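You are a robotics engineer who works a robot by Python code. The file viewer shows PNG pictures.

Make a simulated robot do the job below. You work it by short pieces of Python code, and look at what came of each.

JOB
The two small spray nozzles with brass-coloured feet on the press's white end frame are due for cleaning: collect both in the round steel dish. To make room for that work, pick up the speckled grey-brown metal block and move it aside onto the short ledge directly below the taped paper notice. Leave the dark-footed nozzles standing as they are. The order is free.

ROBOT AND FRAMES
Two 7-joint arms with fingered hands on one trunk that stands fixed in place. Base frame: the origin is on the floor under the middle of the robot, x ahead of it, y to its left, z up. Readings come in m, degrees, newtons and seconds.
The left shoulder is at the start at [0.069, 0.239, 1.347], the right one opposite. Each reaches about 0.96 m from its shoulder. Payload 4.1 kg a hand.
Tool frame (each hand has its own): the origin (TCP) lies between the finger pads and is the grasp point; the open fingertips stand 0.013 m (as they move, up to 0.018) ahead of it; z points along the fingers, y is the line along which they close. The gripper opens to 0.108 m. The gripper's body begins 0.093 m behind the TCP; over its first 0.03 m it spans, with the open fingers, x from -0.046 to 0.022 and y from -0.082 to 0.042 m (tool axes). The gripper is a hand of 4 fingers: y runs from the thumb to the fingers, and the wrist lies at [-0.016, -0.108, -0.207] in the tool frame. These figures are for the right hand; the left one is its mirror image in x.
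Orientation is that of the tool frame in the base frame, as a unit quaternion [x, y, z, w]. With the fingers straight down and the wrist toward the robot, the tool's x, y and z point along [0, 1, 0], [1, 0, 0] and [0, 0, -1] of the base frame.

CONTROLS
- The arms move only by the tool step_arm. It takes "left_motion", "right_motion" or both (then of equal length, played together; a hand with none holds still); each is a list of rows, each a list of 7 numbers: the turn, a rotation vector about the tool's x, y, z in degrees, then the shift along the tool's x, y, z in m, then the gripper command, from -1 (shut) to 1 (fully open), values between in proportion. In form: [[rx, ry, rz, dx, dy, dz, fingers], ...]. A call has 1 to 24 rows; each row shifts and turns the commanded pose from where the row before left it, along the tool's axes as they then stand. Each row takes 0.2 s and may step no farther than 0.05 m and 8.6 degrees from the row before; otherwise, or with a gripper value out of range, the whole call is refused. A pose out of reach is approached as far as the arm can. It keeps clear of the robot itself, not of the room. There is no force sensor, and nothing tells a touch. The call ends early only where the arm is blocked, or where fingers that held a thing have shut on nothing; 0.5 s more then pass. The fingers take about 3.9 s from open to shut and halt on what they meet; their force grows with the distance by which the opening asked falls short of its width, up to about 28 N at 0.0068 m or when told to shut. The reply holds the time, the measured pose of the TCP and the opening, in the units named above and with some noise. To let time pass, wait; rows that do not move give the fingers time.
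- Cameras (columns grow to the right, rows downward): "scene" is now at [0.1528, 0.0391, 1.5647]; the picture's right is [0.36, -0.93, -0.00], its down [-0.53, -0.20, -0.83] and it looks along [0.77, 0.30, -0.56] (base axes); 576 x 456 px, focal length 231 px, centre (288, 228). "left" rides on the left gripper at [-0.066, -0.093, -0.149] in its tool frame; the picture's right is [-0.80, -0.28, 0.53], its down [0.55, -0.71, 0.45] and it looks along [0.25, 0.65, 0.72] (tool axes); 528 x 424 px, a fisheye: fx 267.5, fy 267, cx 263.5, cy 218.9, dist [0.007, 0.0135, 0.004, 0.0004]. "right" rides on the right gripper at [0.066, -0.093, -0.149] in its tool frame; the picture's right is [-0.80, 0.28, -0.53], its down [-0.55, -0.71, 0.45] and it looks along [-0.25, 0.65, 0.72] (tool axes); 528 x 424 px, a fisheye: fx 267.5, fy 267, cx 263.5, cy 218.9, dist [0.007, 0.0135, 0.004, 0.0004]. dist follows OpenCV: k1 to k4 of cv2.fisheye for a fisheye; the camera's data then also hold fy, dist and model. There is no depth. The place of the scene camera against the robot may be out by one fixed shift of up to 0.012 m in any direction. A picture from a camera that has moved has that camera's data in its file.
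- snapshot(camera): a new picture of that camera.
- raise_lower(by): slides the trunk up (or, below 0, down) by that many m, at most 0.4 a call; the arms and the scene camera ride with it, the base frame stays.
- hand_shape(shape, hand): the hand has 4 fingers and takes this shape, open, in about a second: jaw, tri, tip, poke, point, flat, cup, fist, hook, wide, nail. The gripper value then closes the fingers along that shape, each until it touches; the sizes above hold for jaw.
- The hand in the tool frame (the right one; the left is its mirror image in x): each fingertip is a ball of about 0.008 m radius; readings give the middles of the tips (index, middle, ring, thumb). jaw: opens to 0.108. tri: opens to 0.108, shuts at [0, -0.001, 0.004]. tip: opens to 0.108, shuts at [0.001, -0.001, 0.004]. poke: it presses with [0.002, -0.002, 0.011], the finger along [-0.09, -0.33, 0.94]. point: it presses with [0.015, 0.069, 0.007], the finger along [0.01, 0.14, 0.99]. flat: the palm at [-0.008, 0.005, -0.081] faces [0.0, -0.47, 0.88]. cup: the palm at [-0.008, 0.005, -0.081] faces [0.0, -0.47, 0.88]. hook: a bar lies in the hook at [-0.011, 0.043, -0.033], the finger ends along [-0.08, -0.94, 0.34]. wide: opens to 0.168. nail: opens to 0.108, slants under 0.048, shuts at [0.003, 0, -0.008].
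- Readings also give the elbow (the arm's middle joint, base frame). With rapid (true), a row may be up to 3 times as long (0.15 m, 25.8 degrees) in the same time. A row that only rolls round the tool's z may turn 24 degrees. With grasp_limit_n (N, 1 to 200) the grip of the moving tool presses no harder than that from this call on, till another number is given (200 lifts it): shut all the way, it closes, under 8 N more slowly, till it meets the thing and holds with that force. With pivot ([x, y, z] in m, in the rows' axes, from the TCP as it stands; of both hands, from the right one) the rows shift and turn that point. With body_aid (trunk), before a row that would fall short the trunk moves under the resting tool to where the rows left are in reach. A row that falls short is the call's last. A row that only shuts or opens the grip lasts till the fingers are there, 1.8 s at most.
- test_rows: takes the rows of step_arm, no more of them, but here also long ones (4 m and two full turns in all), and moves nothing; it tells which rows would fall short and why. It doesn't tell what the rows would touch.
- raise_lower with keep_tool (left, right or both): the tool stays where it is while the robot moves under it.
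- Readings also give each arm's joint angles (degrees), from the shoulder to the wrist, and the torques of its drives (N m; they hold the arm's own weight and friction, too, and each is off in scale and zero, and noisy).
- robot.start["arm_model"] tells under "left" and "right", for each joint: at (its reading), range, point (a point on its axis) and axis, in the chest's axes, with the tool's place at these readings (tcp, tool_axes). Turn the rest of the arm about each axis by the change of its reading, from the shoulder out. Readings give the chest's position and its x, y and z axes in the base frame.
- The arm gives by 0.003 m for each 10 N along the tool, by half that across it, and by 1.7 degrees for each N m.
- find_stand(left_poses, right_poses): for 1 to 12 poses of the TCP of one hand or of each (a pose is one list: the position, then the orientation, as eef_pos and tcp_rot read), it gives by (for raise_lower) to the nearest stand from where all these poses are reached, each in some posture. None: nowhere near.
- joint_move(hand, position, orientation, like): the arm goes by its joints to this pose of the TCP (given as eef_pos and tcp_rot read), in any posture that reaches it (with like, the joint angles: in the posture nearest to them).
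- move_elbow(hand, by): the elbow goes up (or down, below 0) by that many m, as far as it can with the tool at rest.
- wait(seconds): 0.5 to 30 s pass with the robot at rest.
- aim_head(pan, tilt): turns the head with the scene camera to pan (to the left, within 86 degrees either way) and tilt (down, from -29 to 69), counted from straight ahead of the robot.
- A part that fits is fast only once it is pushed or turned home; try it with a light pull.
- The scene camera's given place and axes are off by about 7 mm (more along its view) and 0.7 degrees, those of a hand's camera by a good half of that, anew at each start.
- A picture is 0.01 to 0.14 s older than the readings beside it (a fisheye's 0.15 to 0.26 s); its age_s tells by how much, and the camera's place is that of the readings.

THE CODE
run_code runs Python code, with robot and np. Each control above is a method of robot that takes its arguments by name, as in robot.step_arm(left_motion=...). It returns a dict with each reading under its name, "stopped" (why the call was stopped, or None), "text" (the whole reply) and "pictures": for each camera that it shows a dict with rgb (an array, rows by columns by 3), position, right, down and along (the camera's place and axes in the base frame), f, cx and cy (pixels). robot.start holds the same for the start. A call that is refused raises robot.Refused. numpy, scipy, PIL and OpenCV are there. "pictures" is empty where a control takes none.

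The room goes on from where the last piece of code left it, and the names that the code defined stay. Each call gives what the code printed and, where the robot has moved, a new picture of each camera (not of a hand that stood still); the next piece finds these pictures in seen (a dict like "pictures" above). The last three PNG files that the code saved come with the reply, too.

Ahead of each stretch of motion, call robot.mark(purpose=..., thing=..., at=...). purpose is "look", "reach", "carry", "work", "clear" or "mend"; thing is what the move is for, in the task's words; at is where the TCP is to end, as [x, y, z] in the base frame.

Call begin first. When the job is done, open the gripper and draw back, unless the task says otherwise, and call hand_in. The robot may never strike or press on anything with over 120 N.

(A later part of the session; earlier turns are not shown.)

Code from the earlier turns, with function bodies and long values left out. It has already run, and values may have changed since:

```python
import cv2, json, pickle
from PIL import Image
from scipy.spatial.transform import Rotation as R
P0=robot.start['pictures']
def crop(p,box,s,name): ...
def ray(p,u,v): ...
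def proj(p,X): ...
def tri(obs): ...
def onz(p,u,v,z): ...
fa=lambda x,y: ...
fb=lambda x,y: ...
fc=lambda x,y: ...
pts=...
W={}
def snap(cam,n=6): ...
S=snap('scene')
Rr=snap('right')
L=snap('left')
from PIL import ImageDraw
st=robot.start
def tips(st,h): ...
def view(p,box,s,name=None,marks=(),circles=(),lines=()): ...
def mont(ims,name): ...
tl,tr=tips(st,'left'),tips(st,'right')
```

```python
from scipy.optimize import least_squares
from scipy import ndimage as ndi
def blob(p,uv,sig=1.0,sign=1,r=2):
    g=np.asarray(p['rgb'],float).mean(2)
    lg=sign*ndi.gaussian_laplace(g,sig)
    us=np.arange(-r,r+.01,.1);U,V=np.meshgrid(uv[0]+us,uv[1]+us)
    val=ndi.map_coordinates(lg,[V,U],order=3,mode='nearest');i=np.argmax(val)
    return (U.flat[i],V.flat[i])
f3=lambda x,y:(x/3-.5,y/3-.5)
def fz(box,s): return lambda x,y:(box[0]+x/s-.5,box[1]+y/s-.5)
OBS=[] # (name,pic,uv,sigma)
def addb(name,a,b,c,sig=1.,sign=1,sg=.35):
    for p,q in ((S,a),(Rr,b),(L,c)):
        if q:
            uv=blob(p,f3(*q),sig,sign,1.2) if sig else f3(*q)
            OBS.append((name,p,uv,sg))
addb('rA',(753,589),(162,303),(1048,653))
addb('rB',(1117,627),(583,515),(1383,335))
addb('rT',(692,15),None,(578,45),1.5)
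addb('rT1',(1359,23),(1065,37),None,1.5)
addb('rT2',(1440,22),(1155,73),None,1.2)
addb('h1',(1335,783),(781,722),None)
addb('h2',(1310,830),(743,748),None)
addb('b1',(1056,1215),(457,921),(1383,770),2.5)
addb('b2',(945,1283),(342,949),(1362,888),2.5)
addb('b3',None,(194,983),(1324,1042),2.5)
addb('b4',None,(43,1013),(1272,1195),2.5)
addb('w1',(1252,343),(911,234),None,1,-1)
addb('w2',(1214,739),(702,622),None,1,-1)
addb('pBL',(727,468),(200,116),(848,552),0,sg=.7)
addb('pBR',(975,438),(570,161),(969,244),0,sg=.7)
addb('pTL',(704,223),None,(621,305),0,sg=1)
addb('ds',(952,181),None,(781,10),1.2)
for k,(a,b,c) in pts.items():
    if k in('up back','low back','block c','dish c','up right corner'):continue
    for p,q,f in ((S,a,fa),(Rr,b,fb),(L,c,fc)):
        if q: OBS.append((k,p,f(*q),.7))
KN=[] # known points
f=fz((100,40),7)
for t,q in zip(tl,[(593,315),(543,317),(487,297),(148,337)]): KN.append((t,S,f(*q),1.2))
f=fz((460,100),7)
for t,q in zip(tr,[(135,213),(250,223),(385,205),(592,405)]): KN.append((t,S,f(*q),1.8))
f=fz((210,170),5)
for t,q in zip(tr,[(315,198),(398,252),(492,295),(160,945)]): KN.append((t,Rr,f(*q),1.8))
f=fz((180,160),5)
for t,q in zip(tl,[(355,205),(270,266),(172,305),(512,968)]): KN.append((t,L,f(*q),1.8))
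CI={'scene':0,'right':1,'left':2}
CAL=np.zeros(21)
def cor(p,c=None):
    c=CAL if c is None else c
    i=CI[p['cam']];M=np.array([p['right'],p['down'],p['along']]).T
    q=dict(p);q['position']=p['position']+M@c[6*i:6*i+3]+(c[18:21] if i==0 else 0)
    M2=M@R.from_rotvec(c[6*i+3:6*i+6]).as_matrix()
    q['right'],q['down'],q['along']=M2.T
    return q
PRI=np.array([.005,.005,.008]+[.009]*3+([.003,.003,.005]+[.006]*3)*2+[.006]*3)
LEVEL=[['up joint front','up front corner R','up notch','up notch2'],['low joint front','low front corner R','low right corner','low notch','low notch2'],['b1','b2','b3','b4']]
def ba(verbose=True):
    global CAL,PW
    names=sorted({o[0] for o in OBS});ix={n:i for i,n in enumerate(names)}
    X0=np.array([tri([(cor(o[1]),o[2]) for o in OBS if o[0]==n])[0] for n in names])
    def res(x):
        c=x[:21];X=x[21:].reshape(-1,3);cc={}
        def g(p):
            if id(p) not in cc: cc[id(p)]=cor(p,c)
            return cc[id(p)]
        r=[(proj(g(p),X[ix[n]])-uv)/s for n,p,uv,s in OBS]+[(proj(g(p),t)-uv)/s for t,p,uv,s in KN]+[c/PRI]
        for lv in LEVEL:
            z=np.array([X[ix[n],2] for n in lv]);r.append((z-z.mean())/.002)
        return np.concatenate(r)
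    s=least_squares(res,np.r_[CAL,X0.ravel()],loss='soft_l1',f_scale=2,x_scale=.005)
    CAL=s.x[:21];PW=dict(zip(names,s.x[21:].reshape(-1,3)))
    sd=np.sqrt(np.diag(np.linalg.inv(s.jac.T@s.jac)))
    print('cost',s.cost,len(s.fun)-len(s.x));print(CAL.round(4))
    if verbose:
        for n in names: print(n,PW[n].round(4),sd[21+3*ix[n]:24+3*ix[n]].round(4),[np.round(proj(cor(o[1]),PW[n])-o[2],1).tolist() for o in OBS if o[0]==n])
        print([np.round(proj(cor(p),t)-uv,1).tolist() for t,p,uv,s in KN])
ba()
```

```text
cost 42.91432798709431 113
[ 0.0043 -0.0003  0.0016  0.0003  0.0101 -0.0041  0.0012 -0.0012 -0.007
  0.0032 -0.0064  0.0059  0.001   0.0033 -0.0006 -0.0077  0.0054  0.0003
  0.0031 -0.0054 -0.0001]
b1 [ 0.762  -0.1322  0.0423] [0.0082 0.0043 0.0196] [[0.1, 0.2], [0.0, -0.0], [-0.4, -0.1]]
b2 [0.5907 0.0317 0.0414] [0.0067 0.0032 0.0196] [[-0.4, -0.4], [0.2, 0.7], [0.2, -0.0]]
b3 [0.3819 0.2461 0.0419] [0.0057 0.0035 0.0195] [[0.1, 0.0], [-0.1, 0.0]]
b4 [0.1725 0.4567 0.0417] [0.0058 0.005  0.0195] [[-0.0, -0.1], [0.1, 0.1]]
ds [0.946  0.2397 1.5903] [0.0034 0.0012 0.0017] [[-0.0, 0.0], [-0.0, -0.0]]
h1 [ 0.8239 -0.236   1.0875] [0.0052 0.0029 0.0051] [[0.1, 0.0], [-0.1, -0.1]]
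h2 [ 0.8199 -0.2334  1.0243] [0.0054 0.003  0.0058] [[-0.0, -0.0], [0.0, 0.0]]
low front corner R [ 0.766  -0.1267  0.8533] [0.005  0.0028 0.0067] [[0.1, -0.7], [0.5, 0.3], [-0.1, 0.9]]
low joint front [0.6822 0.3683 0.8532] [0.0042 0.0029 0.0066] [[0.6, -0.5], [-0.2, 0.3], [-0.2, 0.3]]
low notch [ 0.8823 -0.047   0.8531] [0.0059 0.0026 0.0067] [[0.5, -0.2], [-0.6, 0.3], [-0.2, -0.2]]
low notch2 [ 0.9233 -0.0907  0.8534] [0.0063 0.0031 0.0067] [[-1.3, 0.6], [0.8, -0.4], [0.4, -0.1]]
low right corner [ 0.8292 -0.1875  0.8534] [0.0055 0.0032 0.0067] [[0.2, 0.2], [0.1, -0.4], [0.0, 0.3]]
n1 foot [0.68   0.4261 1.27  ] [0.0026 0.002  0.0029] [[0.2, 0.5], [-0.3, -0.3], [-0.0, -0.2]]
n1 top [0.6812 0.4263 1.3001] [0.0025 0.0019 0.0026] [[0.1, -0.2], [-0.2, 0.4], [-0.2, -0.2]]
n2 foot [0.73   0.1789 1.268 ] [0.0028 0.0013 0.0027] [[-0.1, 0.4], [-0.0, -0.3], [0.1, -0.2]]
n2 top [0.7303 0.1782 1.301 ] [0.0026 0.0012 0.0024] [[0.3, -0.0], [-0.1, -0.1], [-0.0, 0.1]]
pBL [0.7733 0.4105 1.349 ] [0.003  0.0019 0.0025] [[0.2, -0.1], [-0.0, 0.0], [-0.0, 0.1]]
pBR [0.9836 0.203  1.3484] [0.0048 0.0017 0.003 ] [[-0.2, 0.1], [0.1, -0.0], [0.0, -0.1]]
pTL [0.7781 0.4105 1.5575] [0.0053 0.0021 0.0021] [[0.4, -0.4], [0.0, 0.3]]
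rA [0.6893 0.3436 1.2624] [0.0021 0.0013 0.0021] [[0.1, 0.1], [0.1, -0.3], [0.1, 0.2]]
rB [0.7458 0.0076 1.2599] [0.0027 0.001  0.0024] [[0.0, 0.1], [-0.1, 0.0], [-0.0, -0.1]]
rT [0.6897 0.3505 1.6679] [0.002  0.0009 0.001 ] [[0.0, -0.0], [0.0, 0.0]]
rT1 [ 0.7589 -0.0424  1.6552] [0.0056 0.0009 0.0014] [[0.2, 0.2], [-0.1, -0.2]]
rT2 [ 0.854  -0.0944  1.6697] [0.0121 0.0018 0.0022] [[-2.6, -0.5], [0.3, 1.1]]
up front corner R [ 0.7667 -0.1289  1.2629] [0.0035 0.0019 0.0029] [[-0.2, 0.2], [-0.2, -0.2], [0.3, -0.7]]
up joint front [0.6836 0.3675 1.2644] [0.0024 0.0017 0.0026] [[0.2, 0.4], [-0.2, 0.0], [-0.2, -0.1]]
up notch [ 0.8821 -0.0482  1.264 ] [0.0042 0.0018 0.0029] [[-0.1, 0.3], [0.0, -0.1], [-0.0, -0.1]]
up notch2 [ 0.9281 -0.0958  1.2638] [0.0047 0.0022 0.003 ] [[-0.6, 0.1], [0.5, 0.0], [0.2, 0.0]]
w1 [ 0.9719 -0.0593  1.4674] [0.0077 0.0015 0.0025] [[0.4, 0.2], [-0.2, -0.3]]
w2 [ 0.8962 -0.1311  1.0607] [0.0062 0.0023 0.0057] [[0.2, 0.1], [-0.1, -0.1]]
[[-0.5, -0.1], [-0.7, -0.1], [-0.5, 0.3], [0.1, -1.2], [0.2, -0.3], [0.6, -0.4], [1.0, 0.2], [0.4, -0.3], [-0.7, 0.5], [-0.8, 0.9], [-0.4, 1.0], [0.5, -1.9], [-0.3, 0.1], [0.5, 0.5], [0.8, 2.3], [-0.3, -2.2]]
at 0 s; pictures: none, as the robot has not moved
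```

```python
OBS=[o for o in OBS if o[0]!='rT2']
ba(False)
def projN(p,X):
    M=np.array([p['right'],p['down'],p['along']]);c=(X-p['position'])@M.T
    if p.get('model')=='fisheye':
        r=np.hypot(c[...,0],c[...,1]);th=np.arctan2(r,c[...,2]);k=p['dist']
        td=th*(1+k[0]*th**2+k[1]*th**4+k[2]*th**6+k[3]*th**8)
        return p['cx']+p['f']*td*c[...,0]/r,p['cy']+p['fy']*td*c[...,1]/r
    return p['cx']+p['f']*c[...,0]/c[...,2],p['cy']+p['f']*c[...,1]/c[...,2]
def top(p,z,xr=(.55,1.0),yr=(-.25,.55),res=.001,grid=.05):
    xs=np.arange(xr[1],xr[0],-res);ys=np.arange(yr[1],yr[0],-res)
    Y,X=np.meshgrid(ys,xs);u,v=projN(cor(p),np.stack([X,Y,X*0+z],-1))
    im=cv2.remap(np.asarray(p['rgb'],np.float32),u.astype(np.float32),v.astype(np.float32),cv2.INTER_CUBIC)
    im=Image.fromarray(np.clip(im,0,255).astype(np.uint8));d=ImageDraw.Draw(im,'RGBA')
    for x in np.arange(np.ceil(xr[0]/grid)*grid,xr[1],grid):
        r=(xr[1]-x)/res;d.line([0,r,im.width,r],fill=(0,0,255,60));d.text((0,r),'%.2f'%x,fill='red')
    for y in np.arange(np.ceil(yr[0]/grid)*grid,yr[1],grid):
        r=(yr[1]-y)/res;d.line([r,0,r,im.height],fill=(0,0,255,60));d.text((r,0),'%.2f'%y,fill='red')
    return im
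def montv(ims,name):
    w=max(i.width for i in ims);h=sum(i.height for i in ims);o=Image.new('RGB',(w,h));x=0
    for i in ims:o.paste(i,(0,x));x+=i.height
    o.save(name)
montv([top(p,1.263,res=.0008) for p in (Rr,L)],'a.png')
montv([top(p,.852,res=.0008) for p in (S,Rr,L)],'b.png')
mont([view(S,(320,260,375,315),10),view(Rr,(135,195,190,255),10),view(L,(410,165,470,220),10)],'c.png')
for k in PW: print(k,PW[k].round(4))
```

```text
cost 24.320287451095684 112
[ 0.0039 -0.0003  0.0013 -0.0001  0.0117 -0.0028  0.0008 -0.0017 -0.0074
  0.0025 -0.0051  0.0052  0.0012  0.0033 -0.0007 -0.0079  0.0047  0.0003
  0.0027 -0.0049 -0.0001]
b1 [ 0.7645 -0.1344  0.0316]
b2 [0.5923 0.0309 0.0308]
b3 [0.3819 0.246  0.0312]
b4 [0.1712 0.458  0.031 ]
ds [0.9475 0.2394 1.5901]
h1 [ 0.8264 -0.2379  1.0845]
h2 [ 0.8224 -0.2354  1.0208]
low front corner R [ 0.7674 -0.1279  0.8501]
low joint front [0.6834 0.3689 0.8502]
low notch [ 0.8842 -0.048   0.85  ]
low notch2 [ 0.9254 -0.0918  0.8502]
low right corner [ 0.8309 -0.189   0.8503]
n1 foot [0.6804 0.4263 1.2695]
n1 top [0.6815 0.4265 1.2996]
n2 foot [0.7303 0.1789 1.2675]
n2 top [0.7306 0.1782 1.3007]
pBL [0.7738 0.4107 1.3486]
pBR [0.9844 0.2029 1.348 ]
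pTL [0.7789 0.4107 1.5573]
rA [0.6896 0.3437 1.2619]
rB [0.7464 0.0074 1.2592]
rT [0.6899 0.3504 1.6679]
rT1 [ 0.7576 -0.0422  1.6553]
up front corner R [ 0.7676 -0.1295  1.262 ]
up joint front [0.684  0.3677 1.2637]
up notch [ 0.8832 -0.0487  1.2632]
up notch2 [ 0.9293 -0.0965  1.263 ]
w1 [ 0.9727 -0.0596  1.4673]
w2 [ 0.8986 -0.1324  1.0581]
at 0 s; pictures: a.png, b.png, c.png
```

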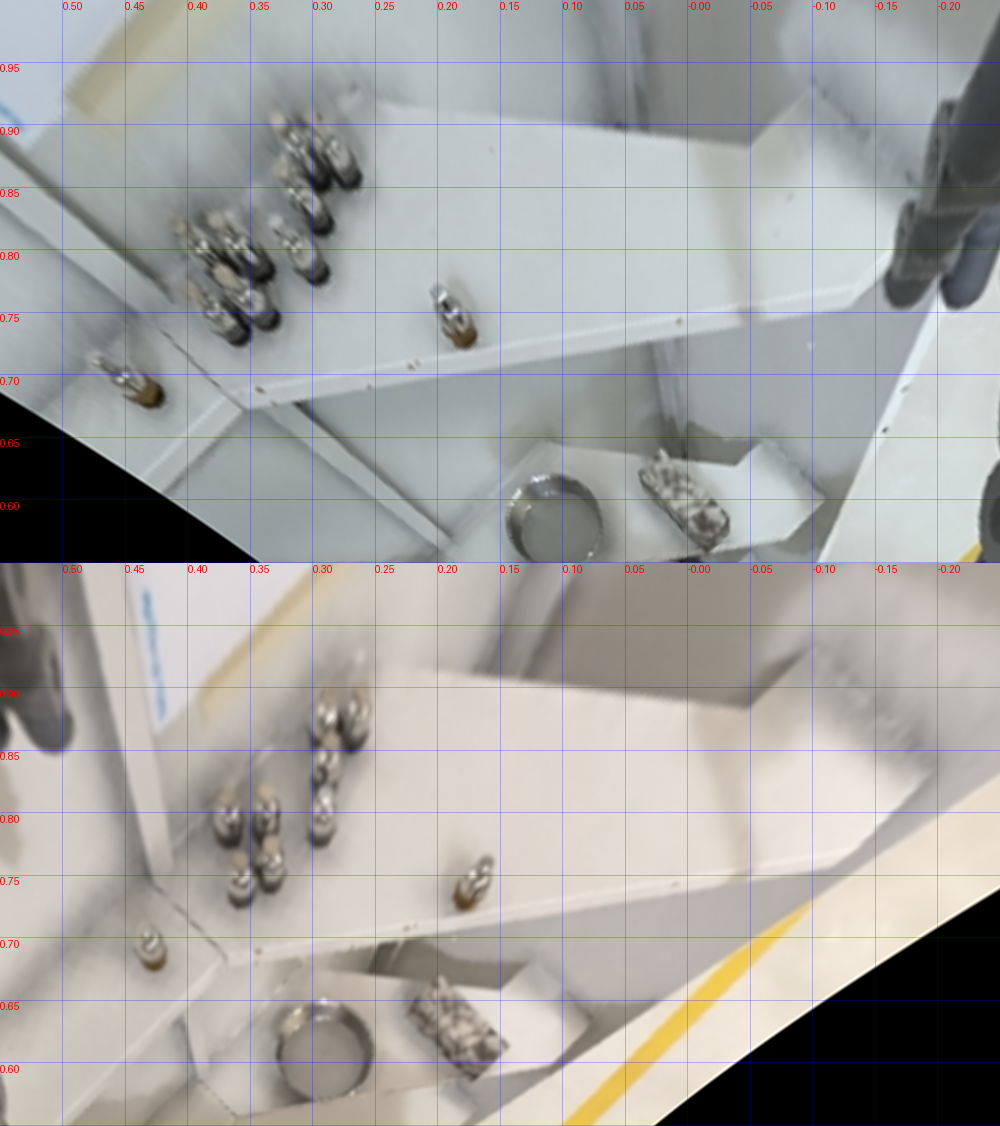

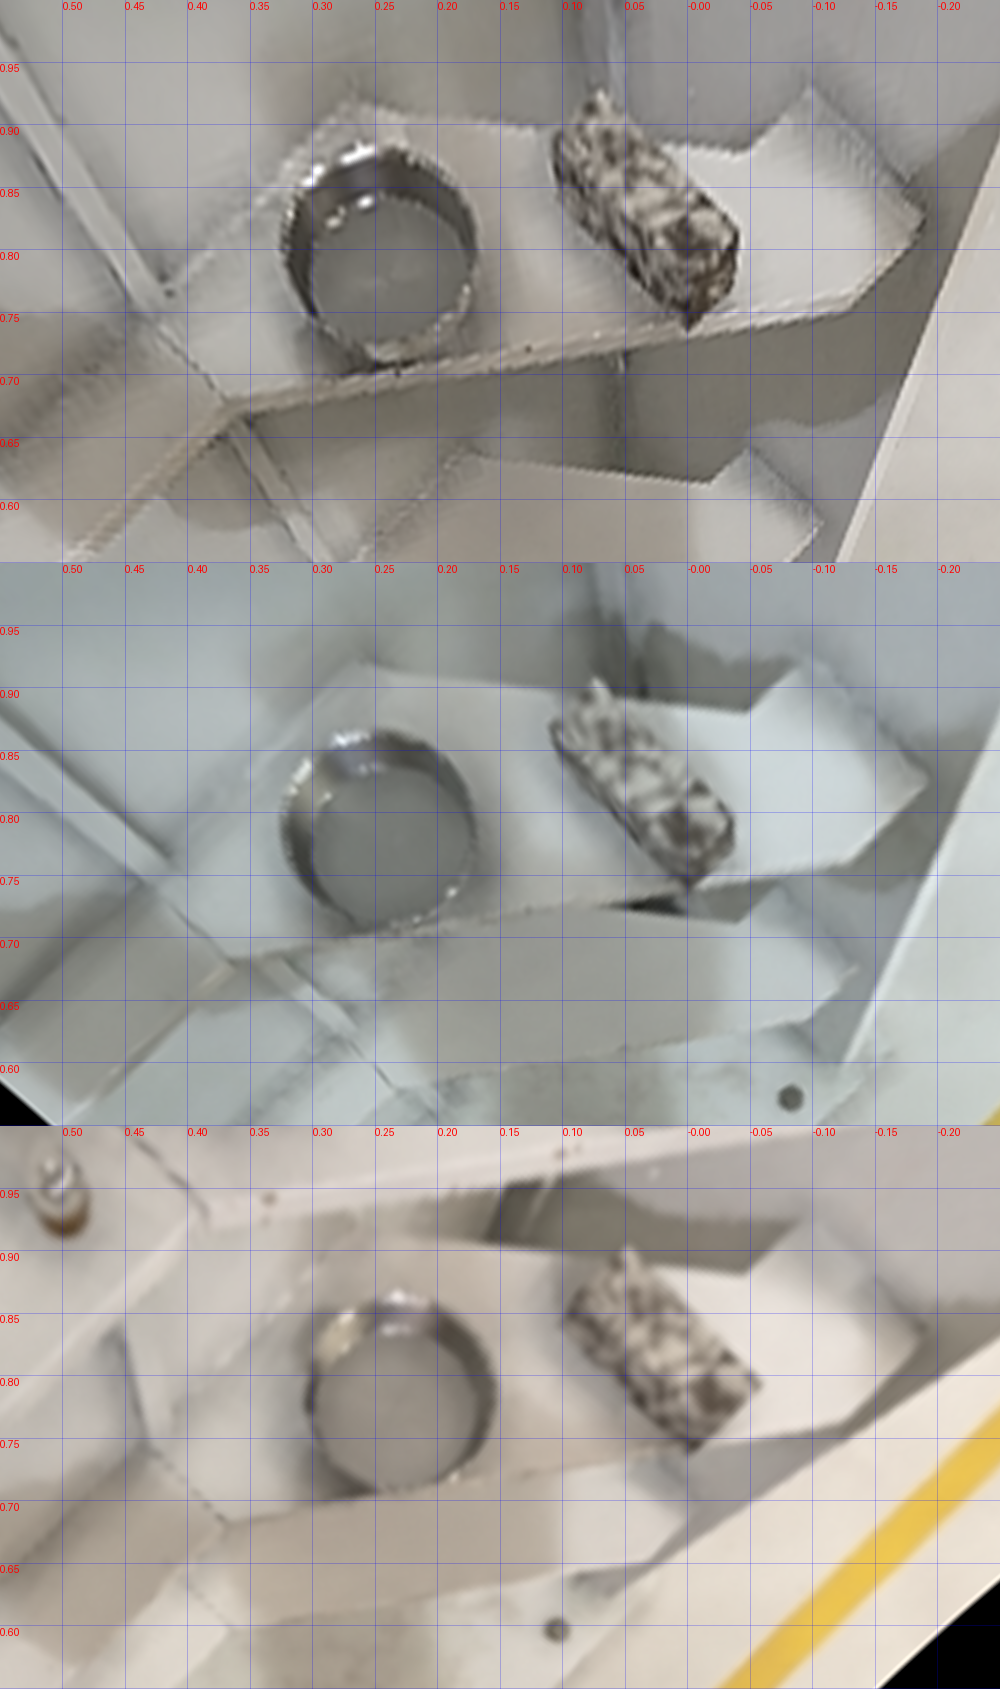

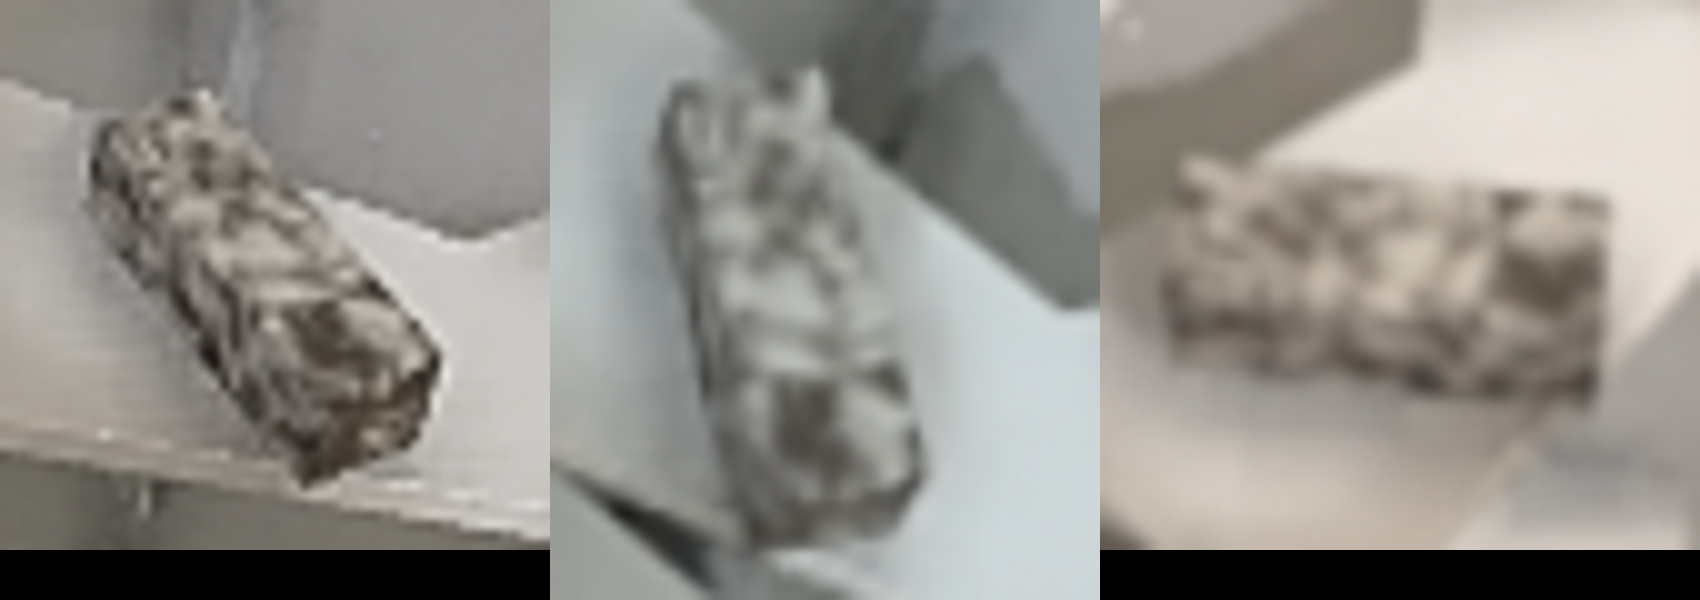

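```python
def boxl(c,yaw,l,w,z0,h):
    a=np.array([np.cos(np.radians(yaw)),np.sin(np.radians(yaw)),0]);b=np.array([-a[1],a[0],0]);c=np.array([c[0],c[1],z0])
    q=[c+a*l/2*i+b*w/2*j for i,j in((1,1),(1,-1),(-1,-1),(-1,1),(1,1))];t=[x+[0,0,h] for x in q]
    return [q,t]+[[q[i],t[i]] for i in range(4)]
def circ(c,r,z): return [[c[0]+r*np.cos(t),c[1]+r*np.sin(t),z] for t in np.linspace(0,2*np.pi,30)]
B=boxl((.804,.031),46,.134,.048,.85,.04)
D=[circ((.777,.238),.074,.882),circ((.777,.238),.066,.853)]
mont([view(cor(S),(268,255,372,315),6,lines=B+D),view(cor(Rr),(75,170,180,255),6,lines=B+D),view(cor(L),(368,170,470,265),6,lines=B+D)],'a.png')
def noz(c,z=1.263): return [circ(c,.01,z),circ(c,.01,z+.022),circ(c,.004,z+.04)]
ims=[]
for k in('n1 foot','n2 foot'):
    row=[]
    for p in(S,Rr,L):
        u,v=proj(cor(p),PW[k]+[0,0,.015]).round().astype(int)
        row.append(view(cor(p),(u-10,v-14,u+10,v+14),14));row.append(view(cor(p),(u-10,v-14,u+10,v+14),14,lines=noz(PW[k])))
    mont(row,'t.png');ims.append(Image.open('t.png').copy())
import os;os.remove('t.png')
montv(ims,'b.png')
for n,uv in dict(lfront=(145,690),lback=(180,632),lback2=(640,562),rib=(705,548),rib2=(722,542)).items(): 
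    X=onz(cor(S),*f3(*uv),1.263);print(n,X,X[:2]@[.7071,.7071])
print('sign',tri([(cor(S),f3(166,231)),(cor(L),f3(262,1098))]),tri([(cor(S),f3(210,328)),(cor(L),f3(385,1116))]))
print('topjoint',tri([(cor(S),f3(666,45)),(cor(L),f3(555,120))]),tri([(cor(S),f3(664,9)),(cor(L),f3(520,80))]))
print(robot.test_rows(left_motion=[[0,0,0,0,.1,.1,1]])['text'])
```

```text
lfront [0.3703116  0.68757683 1.263     ] 0.7480329123621894
lback [0.43603488 0.75977636 1.263     ] 0.8455581293213176
lback2 [0.70152951 0.48249992 1.263     ] 0.8372272119943508
rib [0.75804037 0.43930711 1.263     ] 0.846644401792458
rib2 [0.77936947 0.43072108 1.263     ] 0.8556550244178155
sign (array([0.51688091, 0.67116653, 1.55043058]), [array([0.1, 0.1]), array([-0.1,  0.1])]) (array([0.5165398 , 0.67158504, 1.49156046]), [array([0.3, 0.1]), array([-0.2,  0.3])])
topjoint (array([0.68645241, 0.37025458, 1.65488594]), [array([-0.,  0.]), array([ 0. , -0.1])]) (array([0.68757548, 0.36962053, 1.67183814]), [array([-0.1,  0.3]), array([-0.1, -0.5])])
every row is in reach
left fingertips at the last pose, as now bent (base frame): [[0.683, 0.407, 1.44], [0.683, 0.426, 1.44], [0.684, 0.444, 1.444], [0.561, 0.423, 1.442]]
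at 0 s; pictures: scene, a.png, b.png
```

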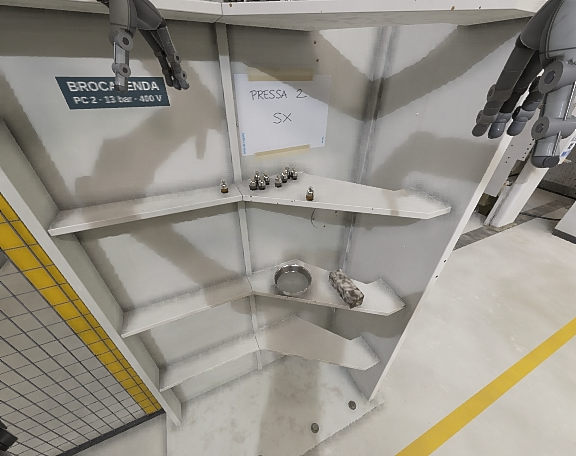

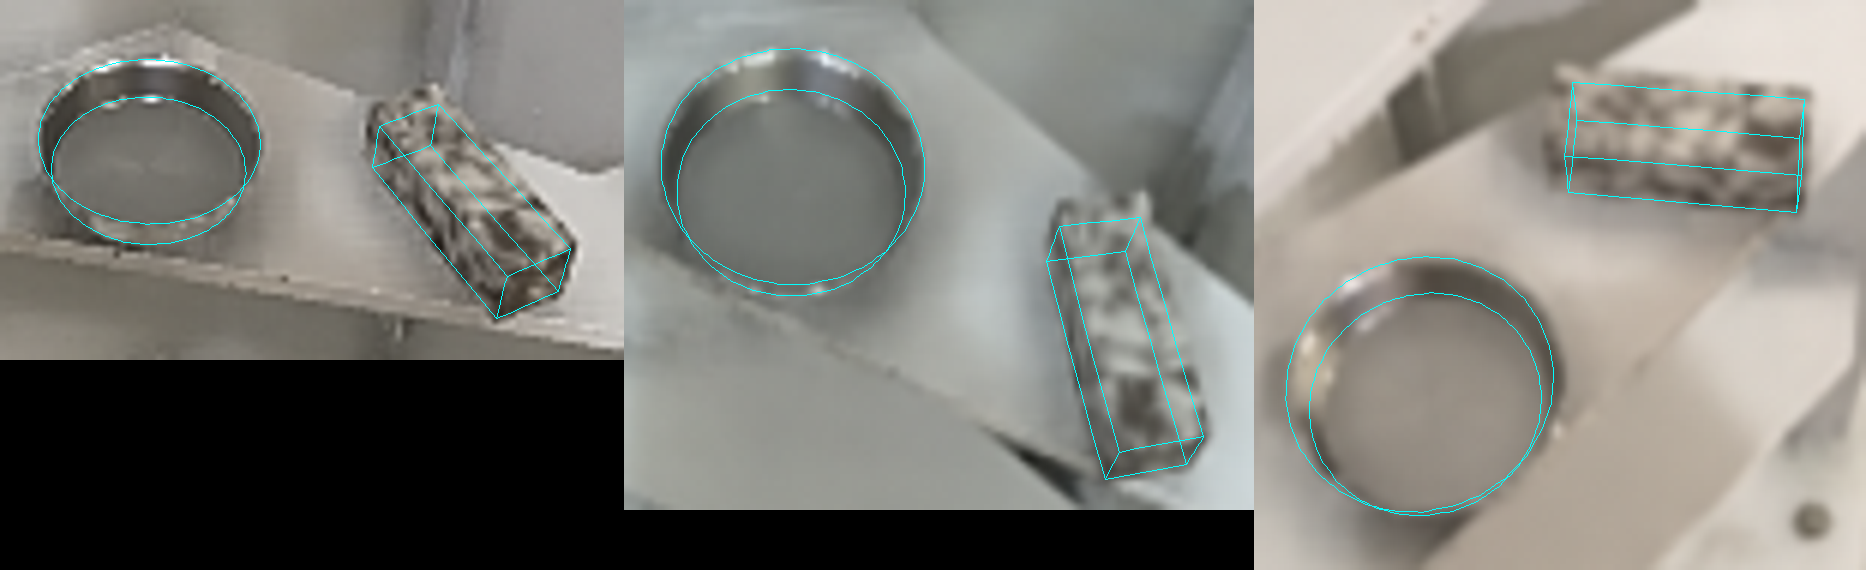

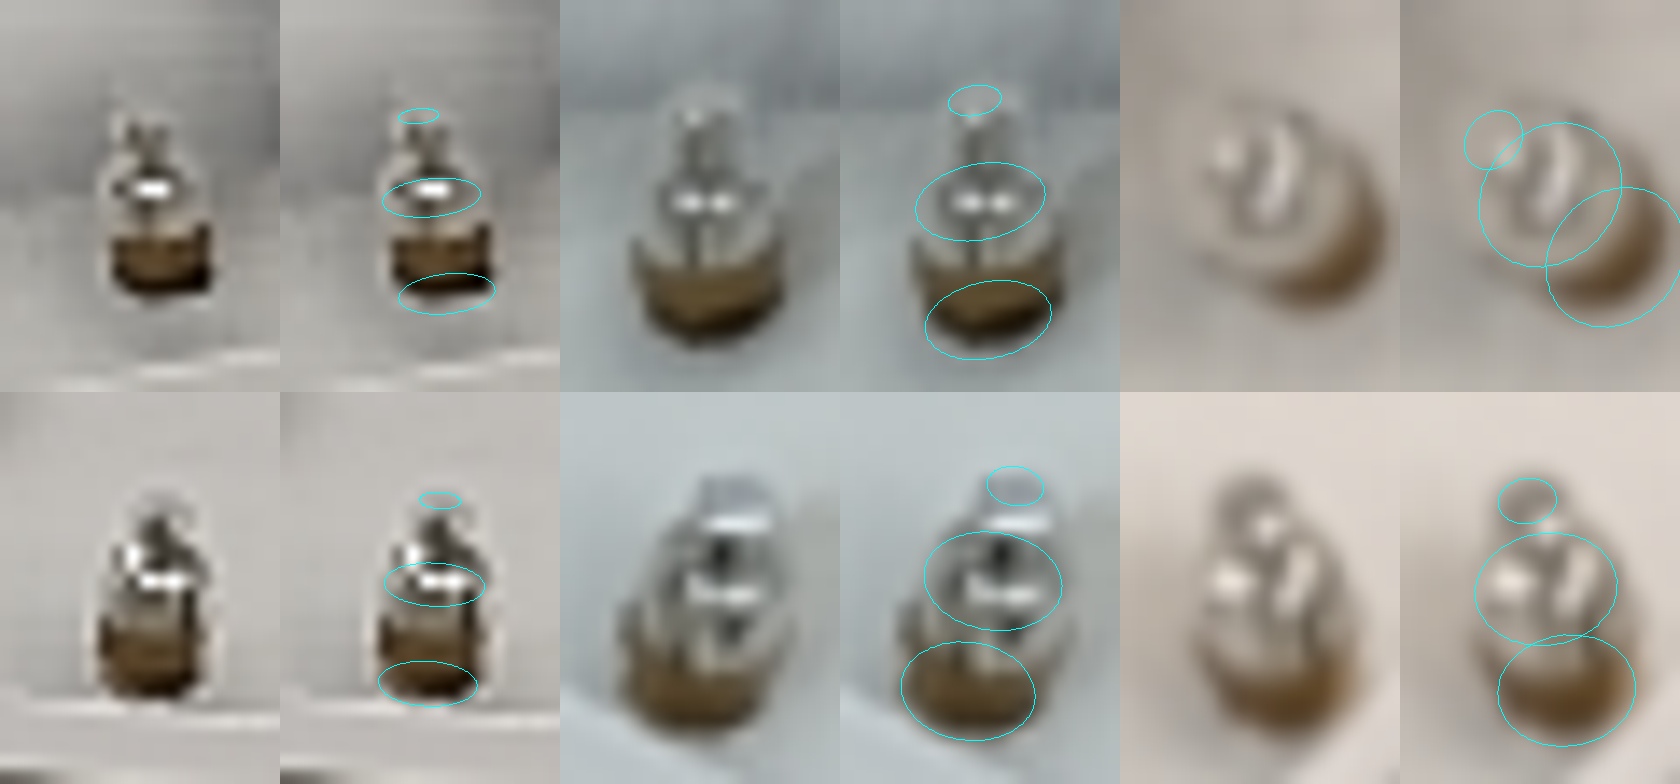

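```python
from scipy.spatial.transform import Slerp
from scipy.interpolate import PchipInterpolator
AM=robot.start['arm_model']
def fk(h,q,cp,ca):
    m=AM[h];Rm=np.eye(3);t=np.zeros(3);P=[];A=[]
    for i in range(7):
        p=Rm@np.array(m['point'][i])+t;a=Rm@np.array(m['axis'][i]);a/=np.linalg.norm(a);P.append(p);A.append(a)
        Q=R.from_rotvec(a*np.radians(q[i]-m['at'][i])).as_matrix();Rm=Q@Rm;t=Q@(t-p)+p
    C=np.array(ca).T
    return C@(Rm@np.array(m['tcp'])+t)+cp,C@Rm@np.array(m['tool_axes']).T,np.array(P)@C.T+cp,np.array(A)@C.T
def ik(h,q,pos,rot,cp,ca,it=60):
    q=np.array(q,float);rg=np.array(AM[h]['range'])
    for k in range(it):
        p,M,P,A=fk(h,q,cp,ca);e=np.r_[pos-p,.3*(rot*R.from_matrix(M).inv()).as_rotvec()]
        if np.linalg.norm(e)<1e-4:break
        J=np.r_[np.cross(A,p-P).T,.3*A.T];w=np.clip(np.minimum(q-rg[:,0],rg[:,1]-q)/20,.05,1)
        q=np.clip(q+np.degrees(w*(J.T@np.linalg.solve(J@np.diag(w)@J.T+1e-4*np.eye(6),e))),rg[:,0],rg[:,1])
    return q,np.linalg.norm(e),P
R0=R.from_matrix(np.array([[0,1,0],[1,0,0],[0,0,-1.]]).T)
def ori(yaw,lean=0,pitch=0): return R.from_euler('z',yaw,degrees=True)*R0*R.from_euler('x',-pitch,degrees=True)*R.from_euler('y',lean,degrees=True)
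ST=dict(robot.start)
CMD={h:[np.array(ST[h+'_eef_pos']),R.from_quat(ST[h+'_tcp_rot']),1.] for h in('left','right')}
def gv(o): return float(np.clip(o/.108*2-1,-1,1))
def path(h,wps,grip=None,v=.04,w=7.,n=None,start=None):
    p0,r0,g0=start or CMD[h]
    ps=np.array([p0]+[x[0] for x in wps],float);rs=[r0]
    for x in wps: rs.append(x[1] if x[1] is not None else rs[-1])
    rv=np.array([(r0.inv()*r).as_rotvec() for r in rs])
    d=np.maximum(np.linalg.norm(np.diff(ps,axis=0),axis=1)/v,np.degrees(np.linalg.norm(np.diff(rv,axis=0),axis=1))/w)+1e-6
    s=np.r_[0,np.cumsum(d)];F=PchipInterpolator(s,np.c_[ps,rv]);ss=np.linspace(0,s[-1],400);Y=F(ss)
    dd=np.maximum(np.linalg.norm(np.diff(Y[:,:3],axis=0),axis=1)/v,np.degrees(np.linalg.norm(np.diff(Y[:,3:],axis=0),axis=1))/w)+1e-9
    a=np.r_[0,np.cumsum(dd)]
    if n is None: n=int(np.ceil(a[-1]+1.9))
    sp=np.array([min(1,(i+1)*.36,(n-i)*.33) for i in range(n)]);u=np.cumsum(sp)/sp.sum()*a[-1]
    Y=F(np.interp(u,a,ss));g=g0 if grip is None else grip
    return [(y[:3],r0*R.from_rotvec(y[3:]),g) for y in Y]
def rows(h,poses):
    p,r,_=CMD[h];out=[]
    for p1,r1,g in poses:
        out.append([float(x) for x in np.r_[np.degrees((r.inv()*r1).as_rotvec()),r.inv().apply(p1-p),g]]);p,r=p1,r1
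    return out
def show(r,hs=('left','right')):
    global ST
    ST={**ST,**r}
    print('t',r['t'],'stopped',r['stopped'],'chest',ST['chest position'])
    for h in hs:
        print(h,ST[h+'_eef_pos'],'err',(np.array(ST[h+'_eef_pos'])-CMD[h][0]).round(4),np.degrees((CMD[h][1].inv()*R.from_quat(ST[h+'_tcp_rot'])).as_rotvec()).round(2),'open',ST[h+'_opening'],'\n q',ST[h+'_joint angles'],'tq',ST[h+'_joint torques'],'elbow',ST[h+'_elbow'],'\n tips',ST[h+'_fingertips'])
def go(h,poses,**kw):
    r=robot.step_arm(**{h+'_motion':rows(h,poses)},**kw);CMD[h]=list(poses[-1]);show(r,(h,))
    if r['stopped']: print(r['text'])
    return r
def sim(h,poses,q=None,dz=0,every=3):
    q=ST[h+'_joint angles'] if q is None else q
    for i,(p,r,g) in enumerate(poses):
        q,e,P=ik(h,q,p,r,np.array(ST['chest position'])+[.006,0,dz],ST['chest axes'])
        if i%every==0 or i==len(poses)-1: print(i,p.round(3),'q',q.round(0),'e%.4f'%e,'elb',P[3].round(2),'wr',P[5].round(3))
    return q
N1=np.array([.6812,.4265,1.264]);N2=np.array([.7305,.1787,1.263])
O1=ori(-42,20,0);O2=ori(15,0,0)
pl=path('left',[((.56,.41,1.40),ori(-22,10,0)),(N1+[0,0,.018]-O1.apply([0,0,.07]),O1)],gv(.052))
sim('left',pl);print(robot.test_rows(left_motion=rows('left',pl+[(N1+[0,0,.018],O1,0)]))['text'])
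pr=path('right',[((.58,.05,1.39),ori(8,0,0)),(N2+[-.015,-.005,.08],O2)],gv(.052))
sim('right',pr);print(robot.test_rows(right_motion=rows('right',pr+[(N2+[0,0,.018],O2,0)]))['text'])
pose=lambda p,r:[float(x) for x in np.r_[p,r.as_quat()]]
print(robot.find_stand(left_poses=[pose((.777,.26,.87),O1),pose((.808,.035,.87),ori(-44))],right_poses=[pose((.777,.22,.87),O2)])['text'])
print(robot.find_stand(left_poses=[pose((.812,.12,1.285),ori(-44))])['text'])
```

```text
0 [0.524 0.417 1.531] q [ -2. 132.  32. 100. 121. -72.  28.] e0.0000 elb [0.11 0.51 1.62] wr [0.416 0.434 1.738]
3 [0.542 0.412 1.436] q [ -6. 127.  29. 112. 113. -60.  21.] e0.0000 elb [0.11 0.54 1.58] wr [0.435 0.432 1.644]
6 [0.599 0.409 1.369] q [-22. 131.  32. 110. 112. -43.   2.] e0.0000 elb [0.16 0.52 1.59] wr [0.487 0.434 1.573]
9 [0.665 0.409 1.348] q [-39. 138.  42.  99. 120. -37. -19.] e0.0000 elb [0.21 0.5  1.59] wr [0.548 0.44  1.548]
every row is in reach
left fingertips at the last pose, as now bent (base frame): [[0.721, 0.38, 1.276], [0.733, 0.393, 1.282], [0.744, 0.404, 1.292], [0.64, 0.472, 1.283]]
0 [ 0.482 -0.088  1.499] q [ 126.   64.  -73.  102.  -80.   94. -113.] e0.0000 elb [ 0.32 -0.42  1.62] wr [ 0.374 -0.105  1.706]
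3 [ 0.524 -0.021  1.438] q [ 122.   54.  -76.  100.  -86.   87. -110.] e0.0000 elb [ 0.37 -0.37  1.61] wr [ 0.417 -0.045  1.645]
6 [0.585 0.055 1.387] q [ 118.   41.  -78.   88.  -92.   80. -114.] e0.0000 elb [ 0.41 -0.3   1.58] wr [0.48  0.024 1.594]
9 [0.66  0.129 1.355] q [ 114.   28.  -80.   68.  -94.   74. -125.] e0.0000 elb [ 0.44 -0.22  1.54] wr [0.558 0.089 1.562]
12 [0.716 0.174 1.343] q [ 112.   17.  -79.   46.  -93.   71. -139.] e0.0000 elb [ 0.45 -0.15  1.51] wr [0.615 0.13  1.55 ]
every row is in reach
right fingertips at the last pose, as now bent (base frame): [[0.786, 0.203, 1.278], [0.792, 0.184, 1.278], [0.797, 0.167, 1.282], [0.673, 0.156, 1.28]]
by: None
by: None
at 0 s; pictures: scene
```

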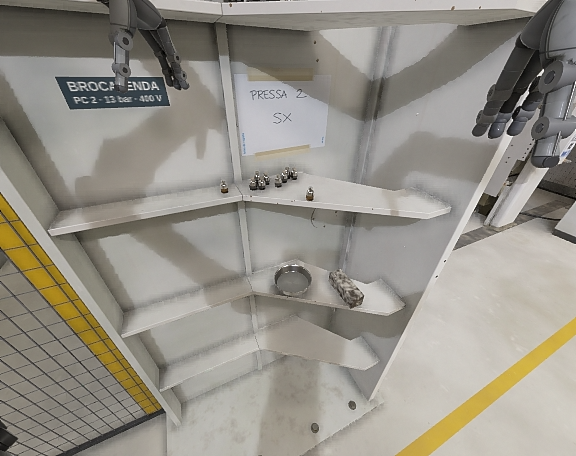

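```python
def fs(h,p,r): return robot.find_stand(**{h+'_poses':[pose(p,r)]})['text'].replace('\n',' ')
for h in('left','right'):
    for ln in(0,10,20,30):
        print(h,ln,'block',fs(h,(.808,.035,.87),ori(-44,ln)),'place',fs(h,(.812,.12,1.285),ori(-44,ln)))
for y,l,p in((-42,20,0),(-20,20,0),(0,0,0)): print('L dish',y,l,p,fs('left',(.777,.26,.87),ori(y,l,p)))
for y,l,p in((15,0,0),(30,0,0),(15,10,0),(0,20,0),(-20,25,0),(30,0,10),(30,0,20)): print('R dish',y,l,p,fs('right',(.77,.22,.87),ori(y,l,p)),'n2',fs('right',N2+[0,0,.018],ori(y,l,p)))
for h in AM:
    P=np.array(AM[h]['point']);print(np.linalg.norm(P[3]-P[1]),np.linalg.norm(P[5]-P[3]))
```

```text
left 0 block by: -0.2 place by: None
left 10 block by: -0.2 place by: 0.0
left 20 block by: -0.2 place by: 0.0
left 30 block by: -0.3 place by: 0.0
right 0 block by: None place by: None
right 10 block by: -0.3 place by: None
right 20 block by: -0.3 place by: None
right 30 block by: -0.3 place by: 0.0
L dish -42 20 0 by: -0.2
L dish -20 20 0 by: -0.2
L dish 0 0 0 by: -0.2
R dish 15 0 0 by: None n2 by: 0.0
R dish 30 0 0 by: None n2 by: 0.0
R dish 15 10 0 by: None n2 by: 0.0
R dish 0 20 0 by: -0.3 n2 by: 0.0
R dish -20 25 0 by: -0.3 n2 by: 0.0
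R dish 30 0 10 by: -0.3 n2 by: 0.0
R dish 30 0 20 by: -0.3 n2 by: 0.0
0.3841509468945769 0.34303616427426425
0.3841593679711585 0.3319173842991657
at 0 s; pictures: scene
```

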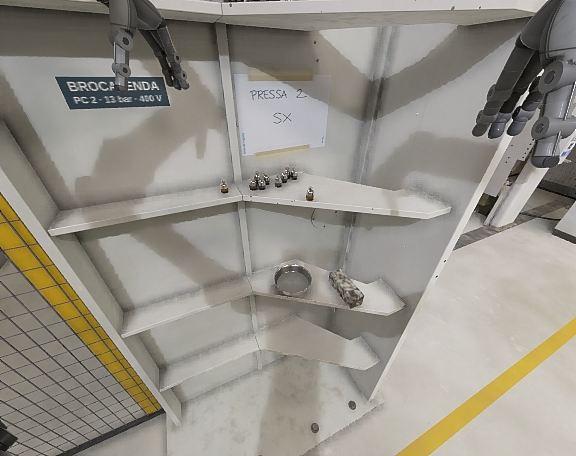

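```python
robot.mark(purpose='reach',thing='left spray nozzle with brass-coloured foot',at=[float(x) for x in N1+[0,0,.019]])
r=robot.hand_shape(shape='tri',hand='left');show(r,('left',))
pl=path('left',[((.56,.41,1.40),ori(-22,10,0)),(N1+[0,0,.019]-O1.apply([0,0,.06]),O1)],gv(.05))
r=go('left',pl)
L1=snap('left');S1=snap('scene');R1=snap('right')
tl1=tips(ST,'left')
view(cor(L1),(130,130,400,380),4,'a.png',tl1,[(t,.008) for t in tl1],noz(N1,N1[2]))
mont([view(cor(S1),(160,100,300,220),5,None,tl1,[(t,.008) for t in tl1]),view(cor(R1),(0,0,140,120),5,None,tl1,[(t,.008) for t in tl1])],'b.png')
```

```text
t 0.9 stopped None chest [0.0024, 0.0024, 1.3468]
left [0.5237, 0.4171, 1.5436] err [ 0.0002 -0.0003 -0.0001] [0. 0. 0.] open 0.1053 
 q [-1.8, 133.5, 32.5, 97.9, 121.9, -72.6, 28.7] tq [9.39, 11.8, 6.42, -6.94, -0.97, 0.85, 0.05] elbow [0.1043, 0.5057, 1.6226] 
 tips [[-0.0098, 0.0621, 0.0045], [0.0097, 0.0609, 0.004], [0.028, -0.008, -0.0579], [0.007, -0.0609, 0.0022]]
t 3.4 stopped None chest [0.0052, 0.0014, 1.346]
left [0.6665, 0.411, 1.3387] err [-0.001  -0.0002 -0.0007] [-0.02 -0.09 -0.08] open 0.0483 
 q [-39.6, 137.7, 41.5, 98.6, 119.6, -35.9, -18.7] tq [15.73, 6.31, 7.57, -6.61, -0.63, 0.91, 0.06] elbow [0.2093, 0.4987, 1.5886] 
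 tips [[-0.009, 0.0332, 0.004], [0.0099, 0.032, 0.0029], [0.027, -0.0075, -0.06], [0.0037, -0.0334, 0.004]]
at 3 s; pictures: scene, left, a.png, b.png
```

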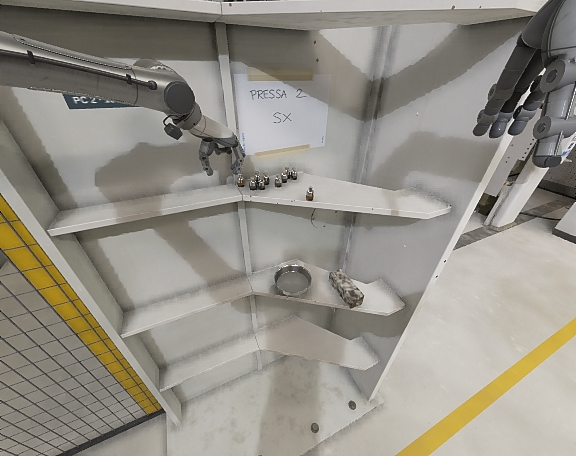

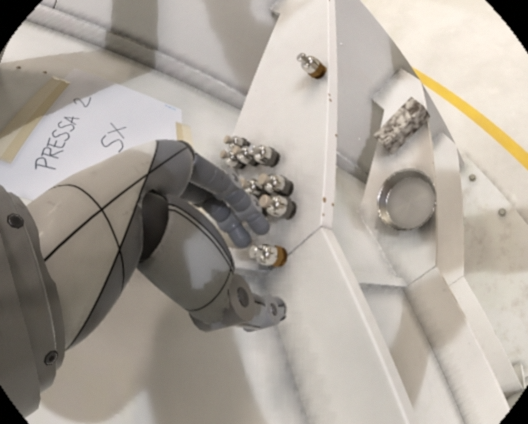

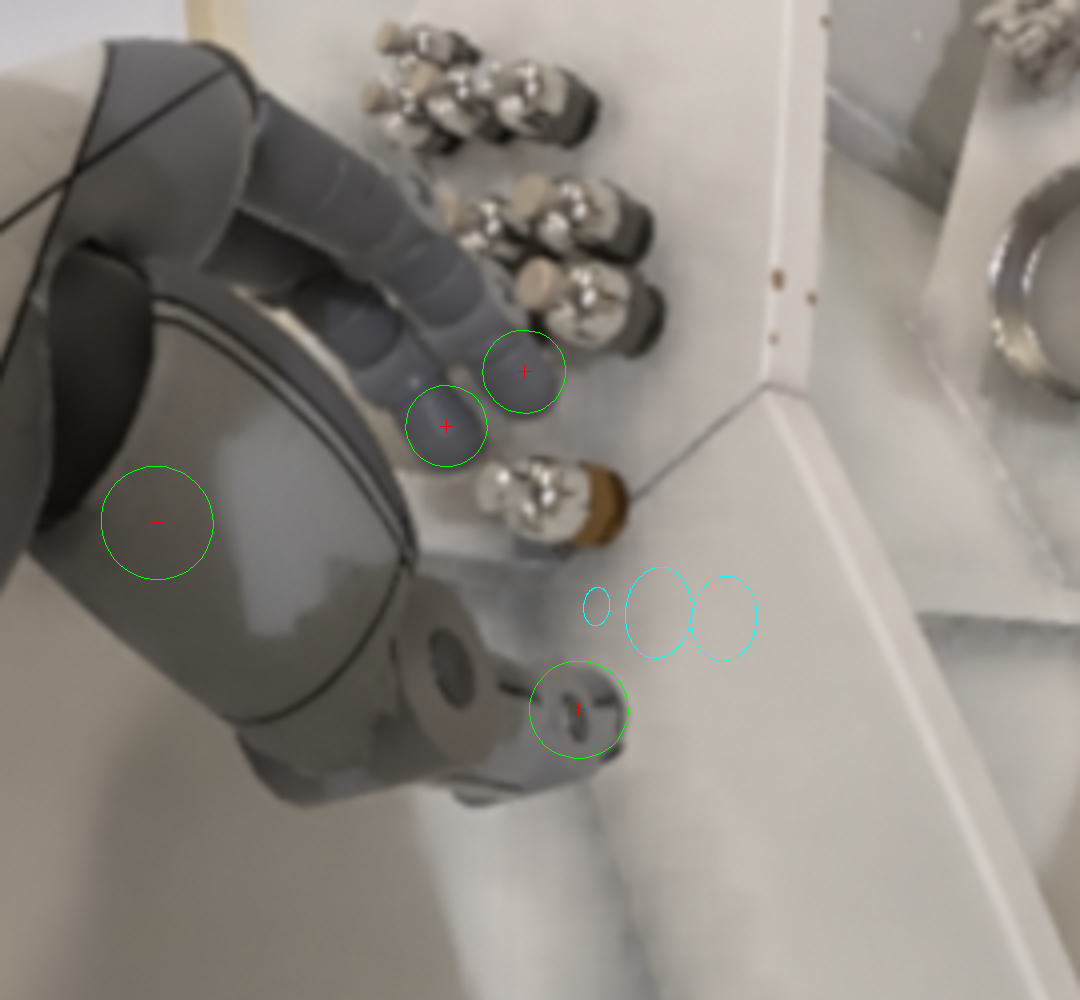

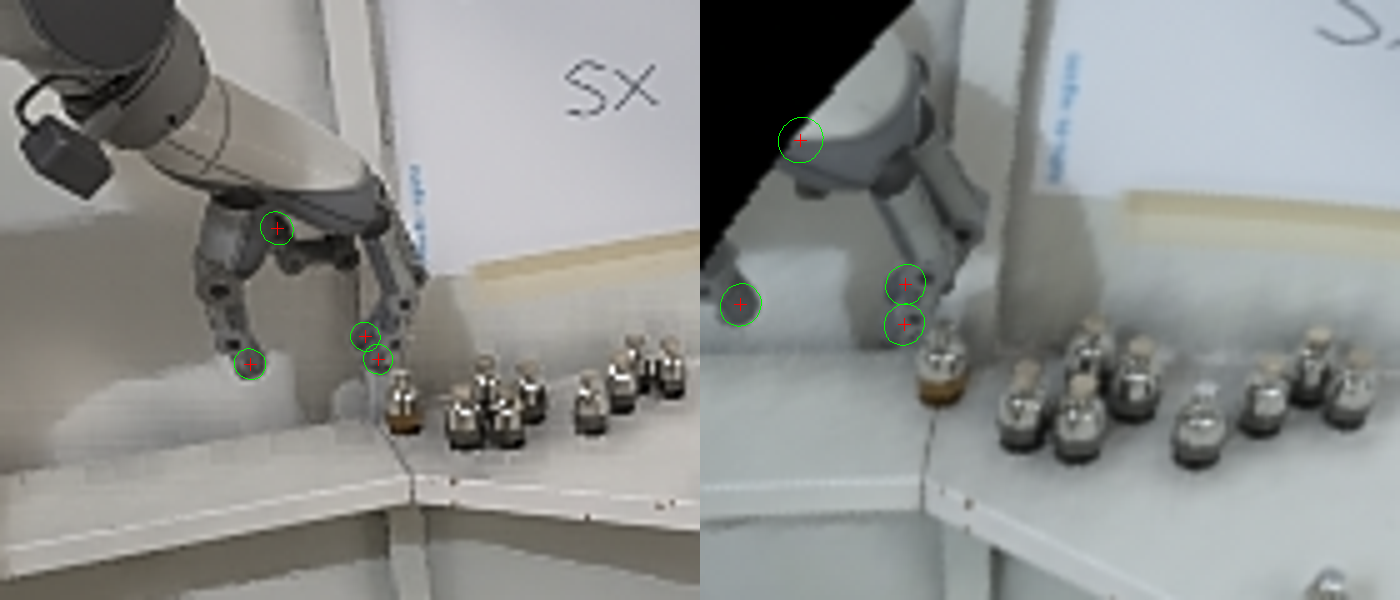

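```python
view(cor(L1),(200,0,528,330),4,'a.png',[PW[k] for k in PW],lines=B+D+noz(N2))
view(cor(S1),(200,140,460,330),5,'b.png',[PW[k] for k in PW],lines=B+D+noz(N2))
for nm,a,b,c in(('foot',(405,421),(242,387),(603,506)),('top',(401,374),(246,322),(490,487))):
    print(nm,tri([(cor(S1),fz((160,100),5)(*a)),(cor(R1),fz((0,0),5)(*b)),(cor(L1),fz((130,130),4)(*c))]))
```

```text
foot (array([0.72659038, 0.40495998, 1.27203617]), [array([-2.2,  1.1]), array([ 1.3, -0.3]), array([-2.1, -4.1])])
top (array([0.73091671, 0.40658794, 1.30260756]), [array([-2.2,  0.5]), array([ 1.9, -0.1]), array([-0.4, -3.4])])
at 3 s; pictures: a.png, b.png
```

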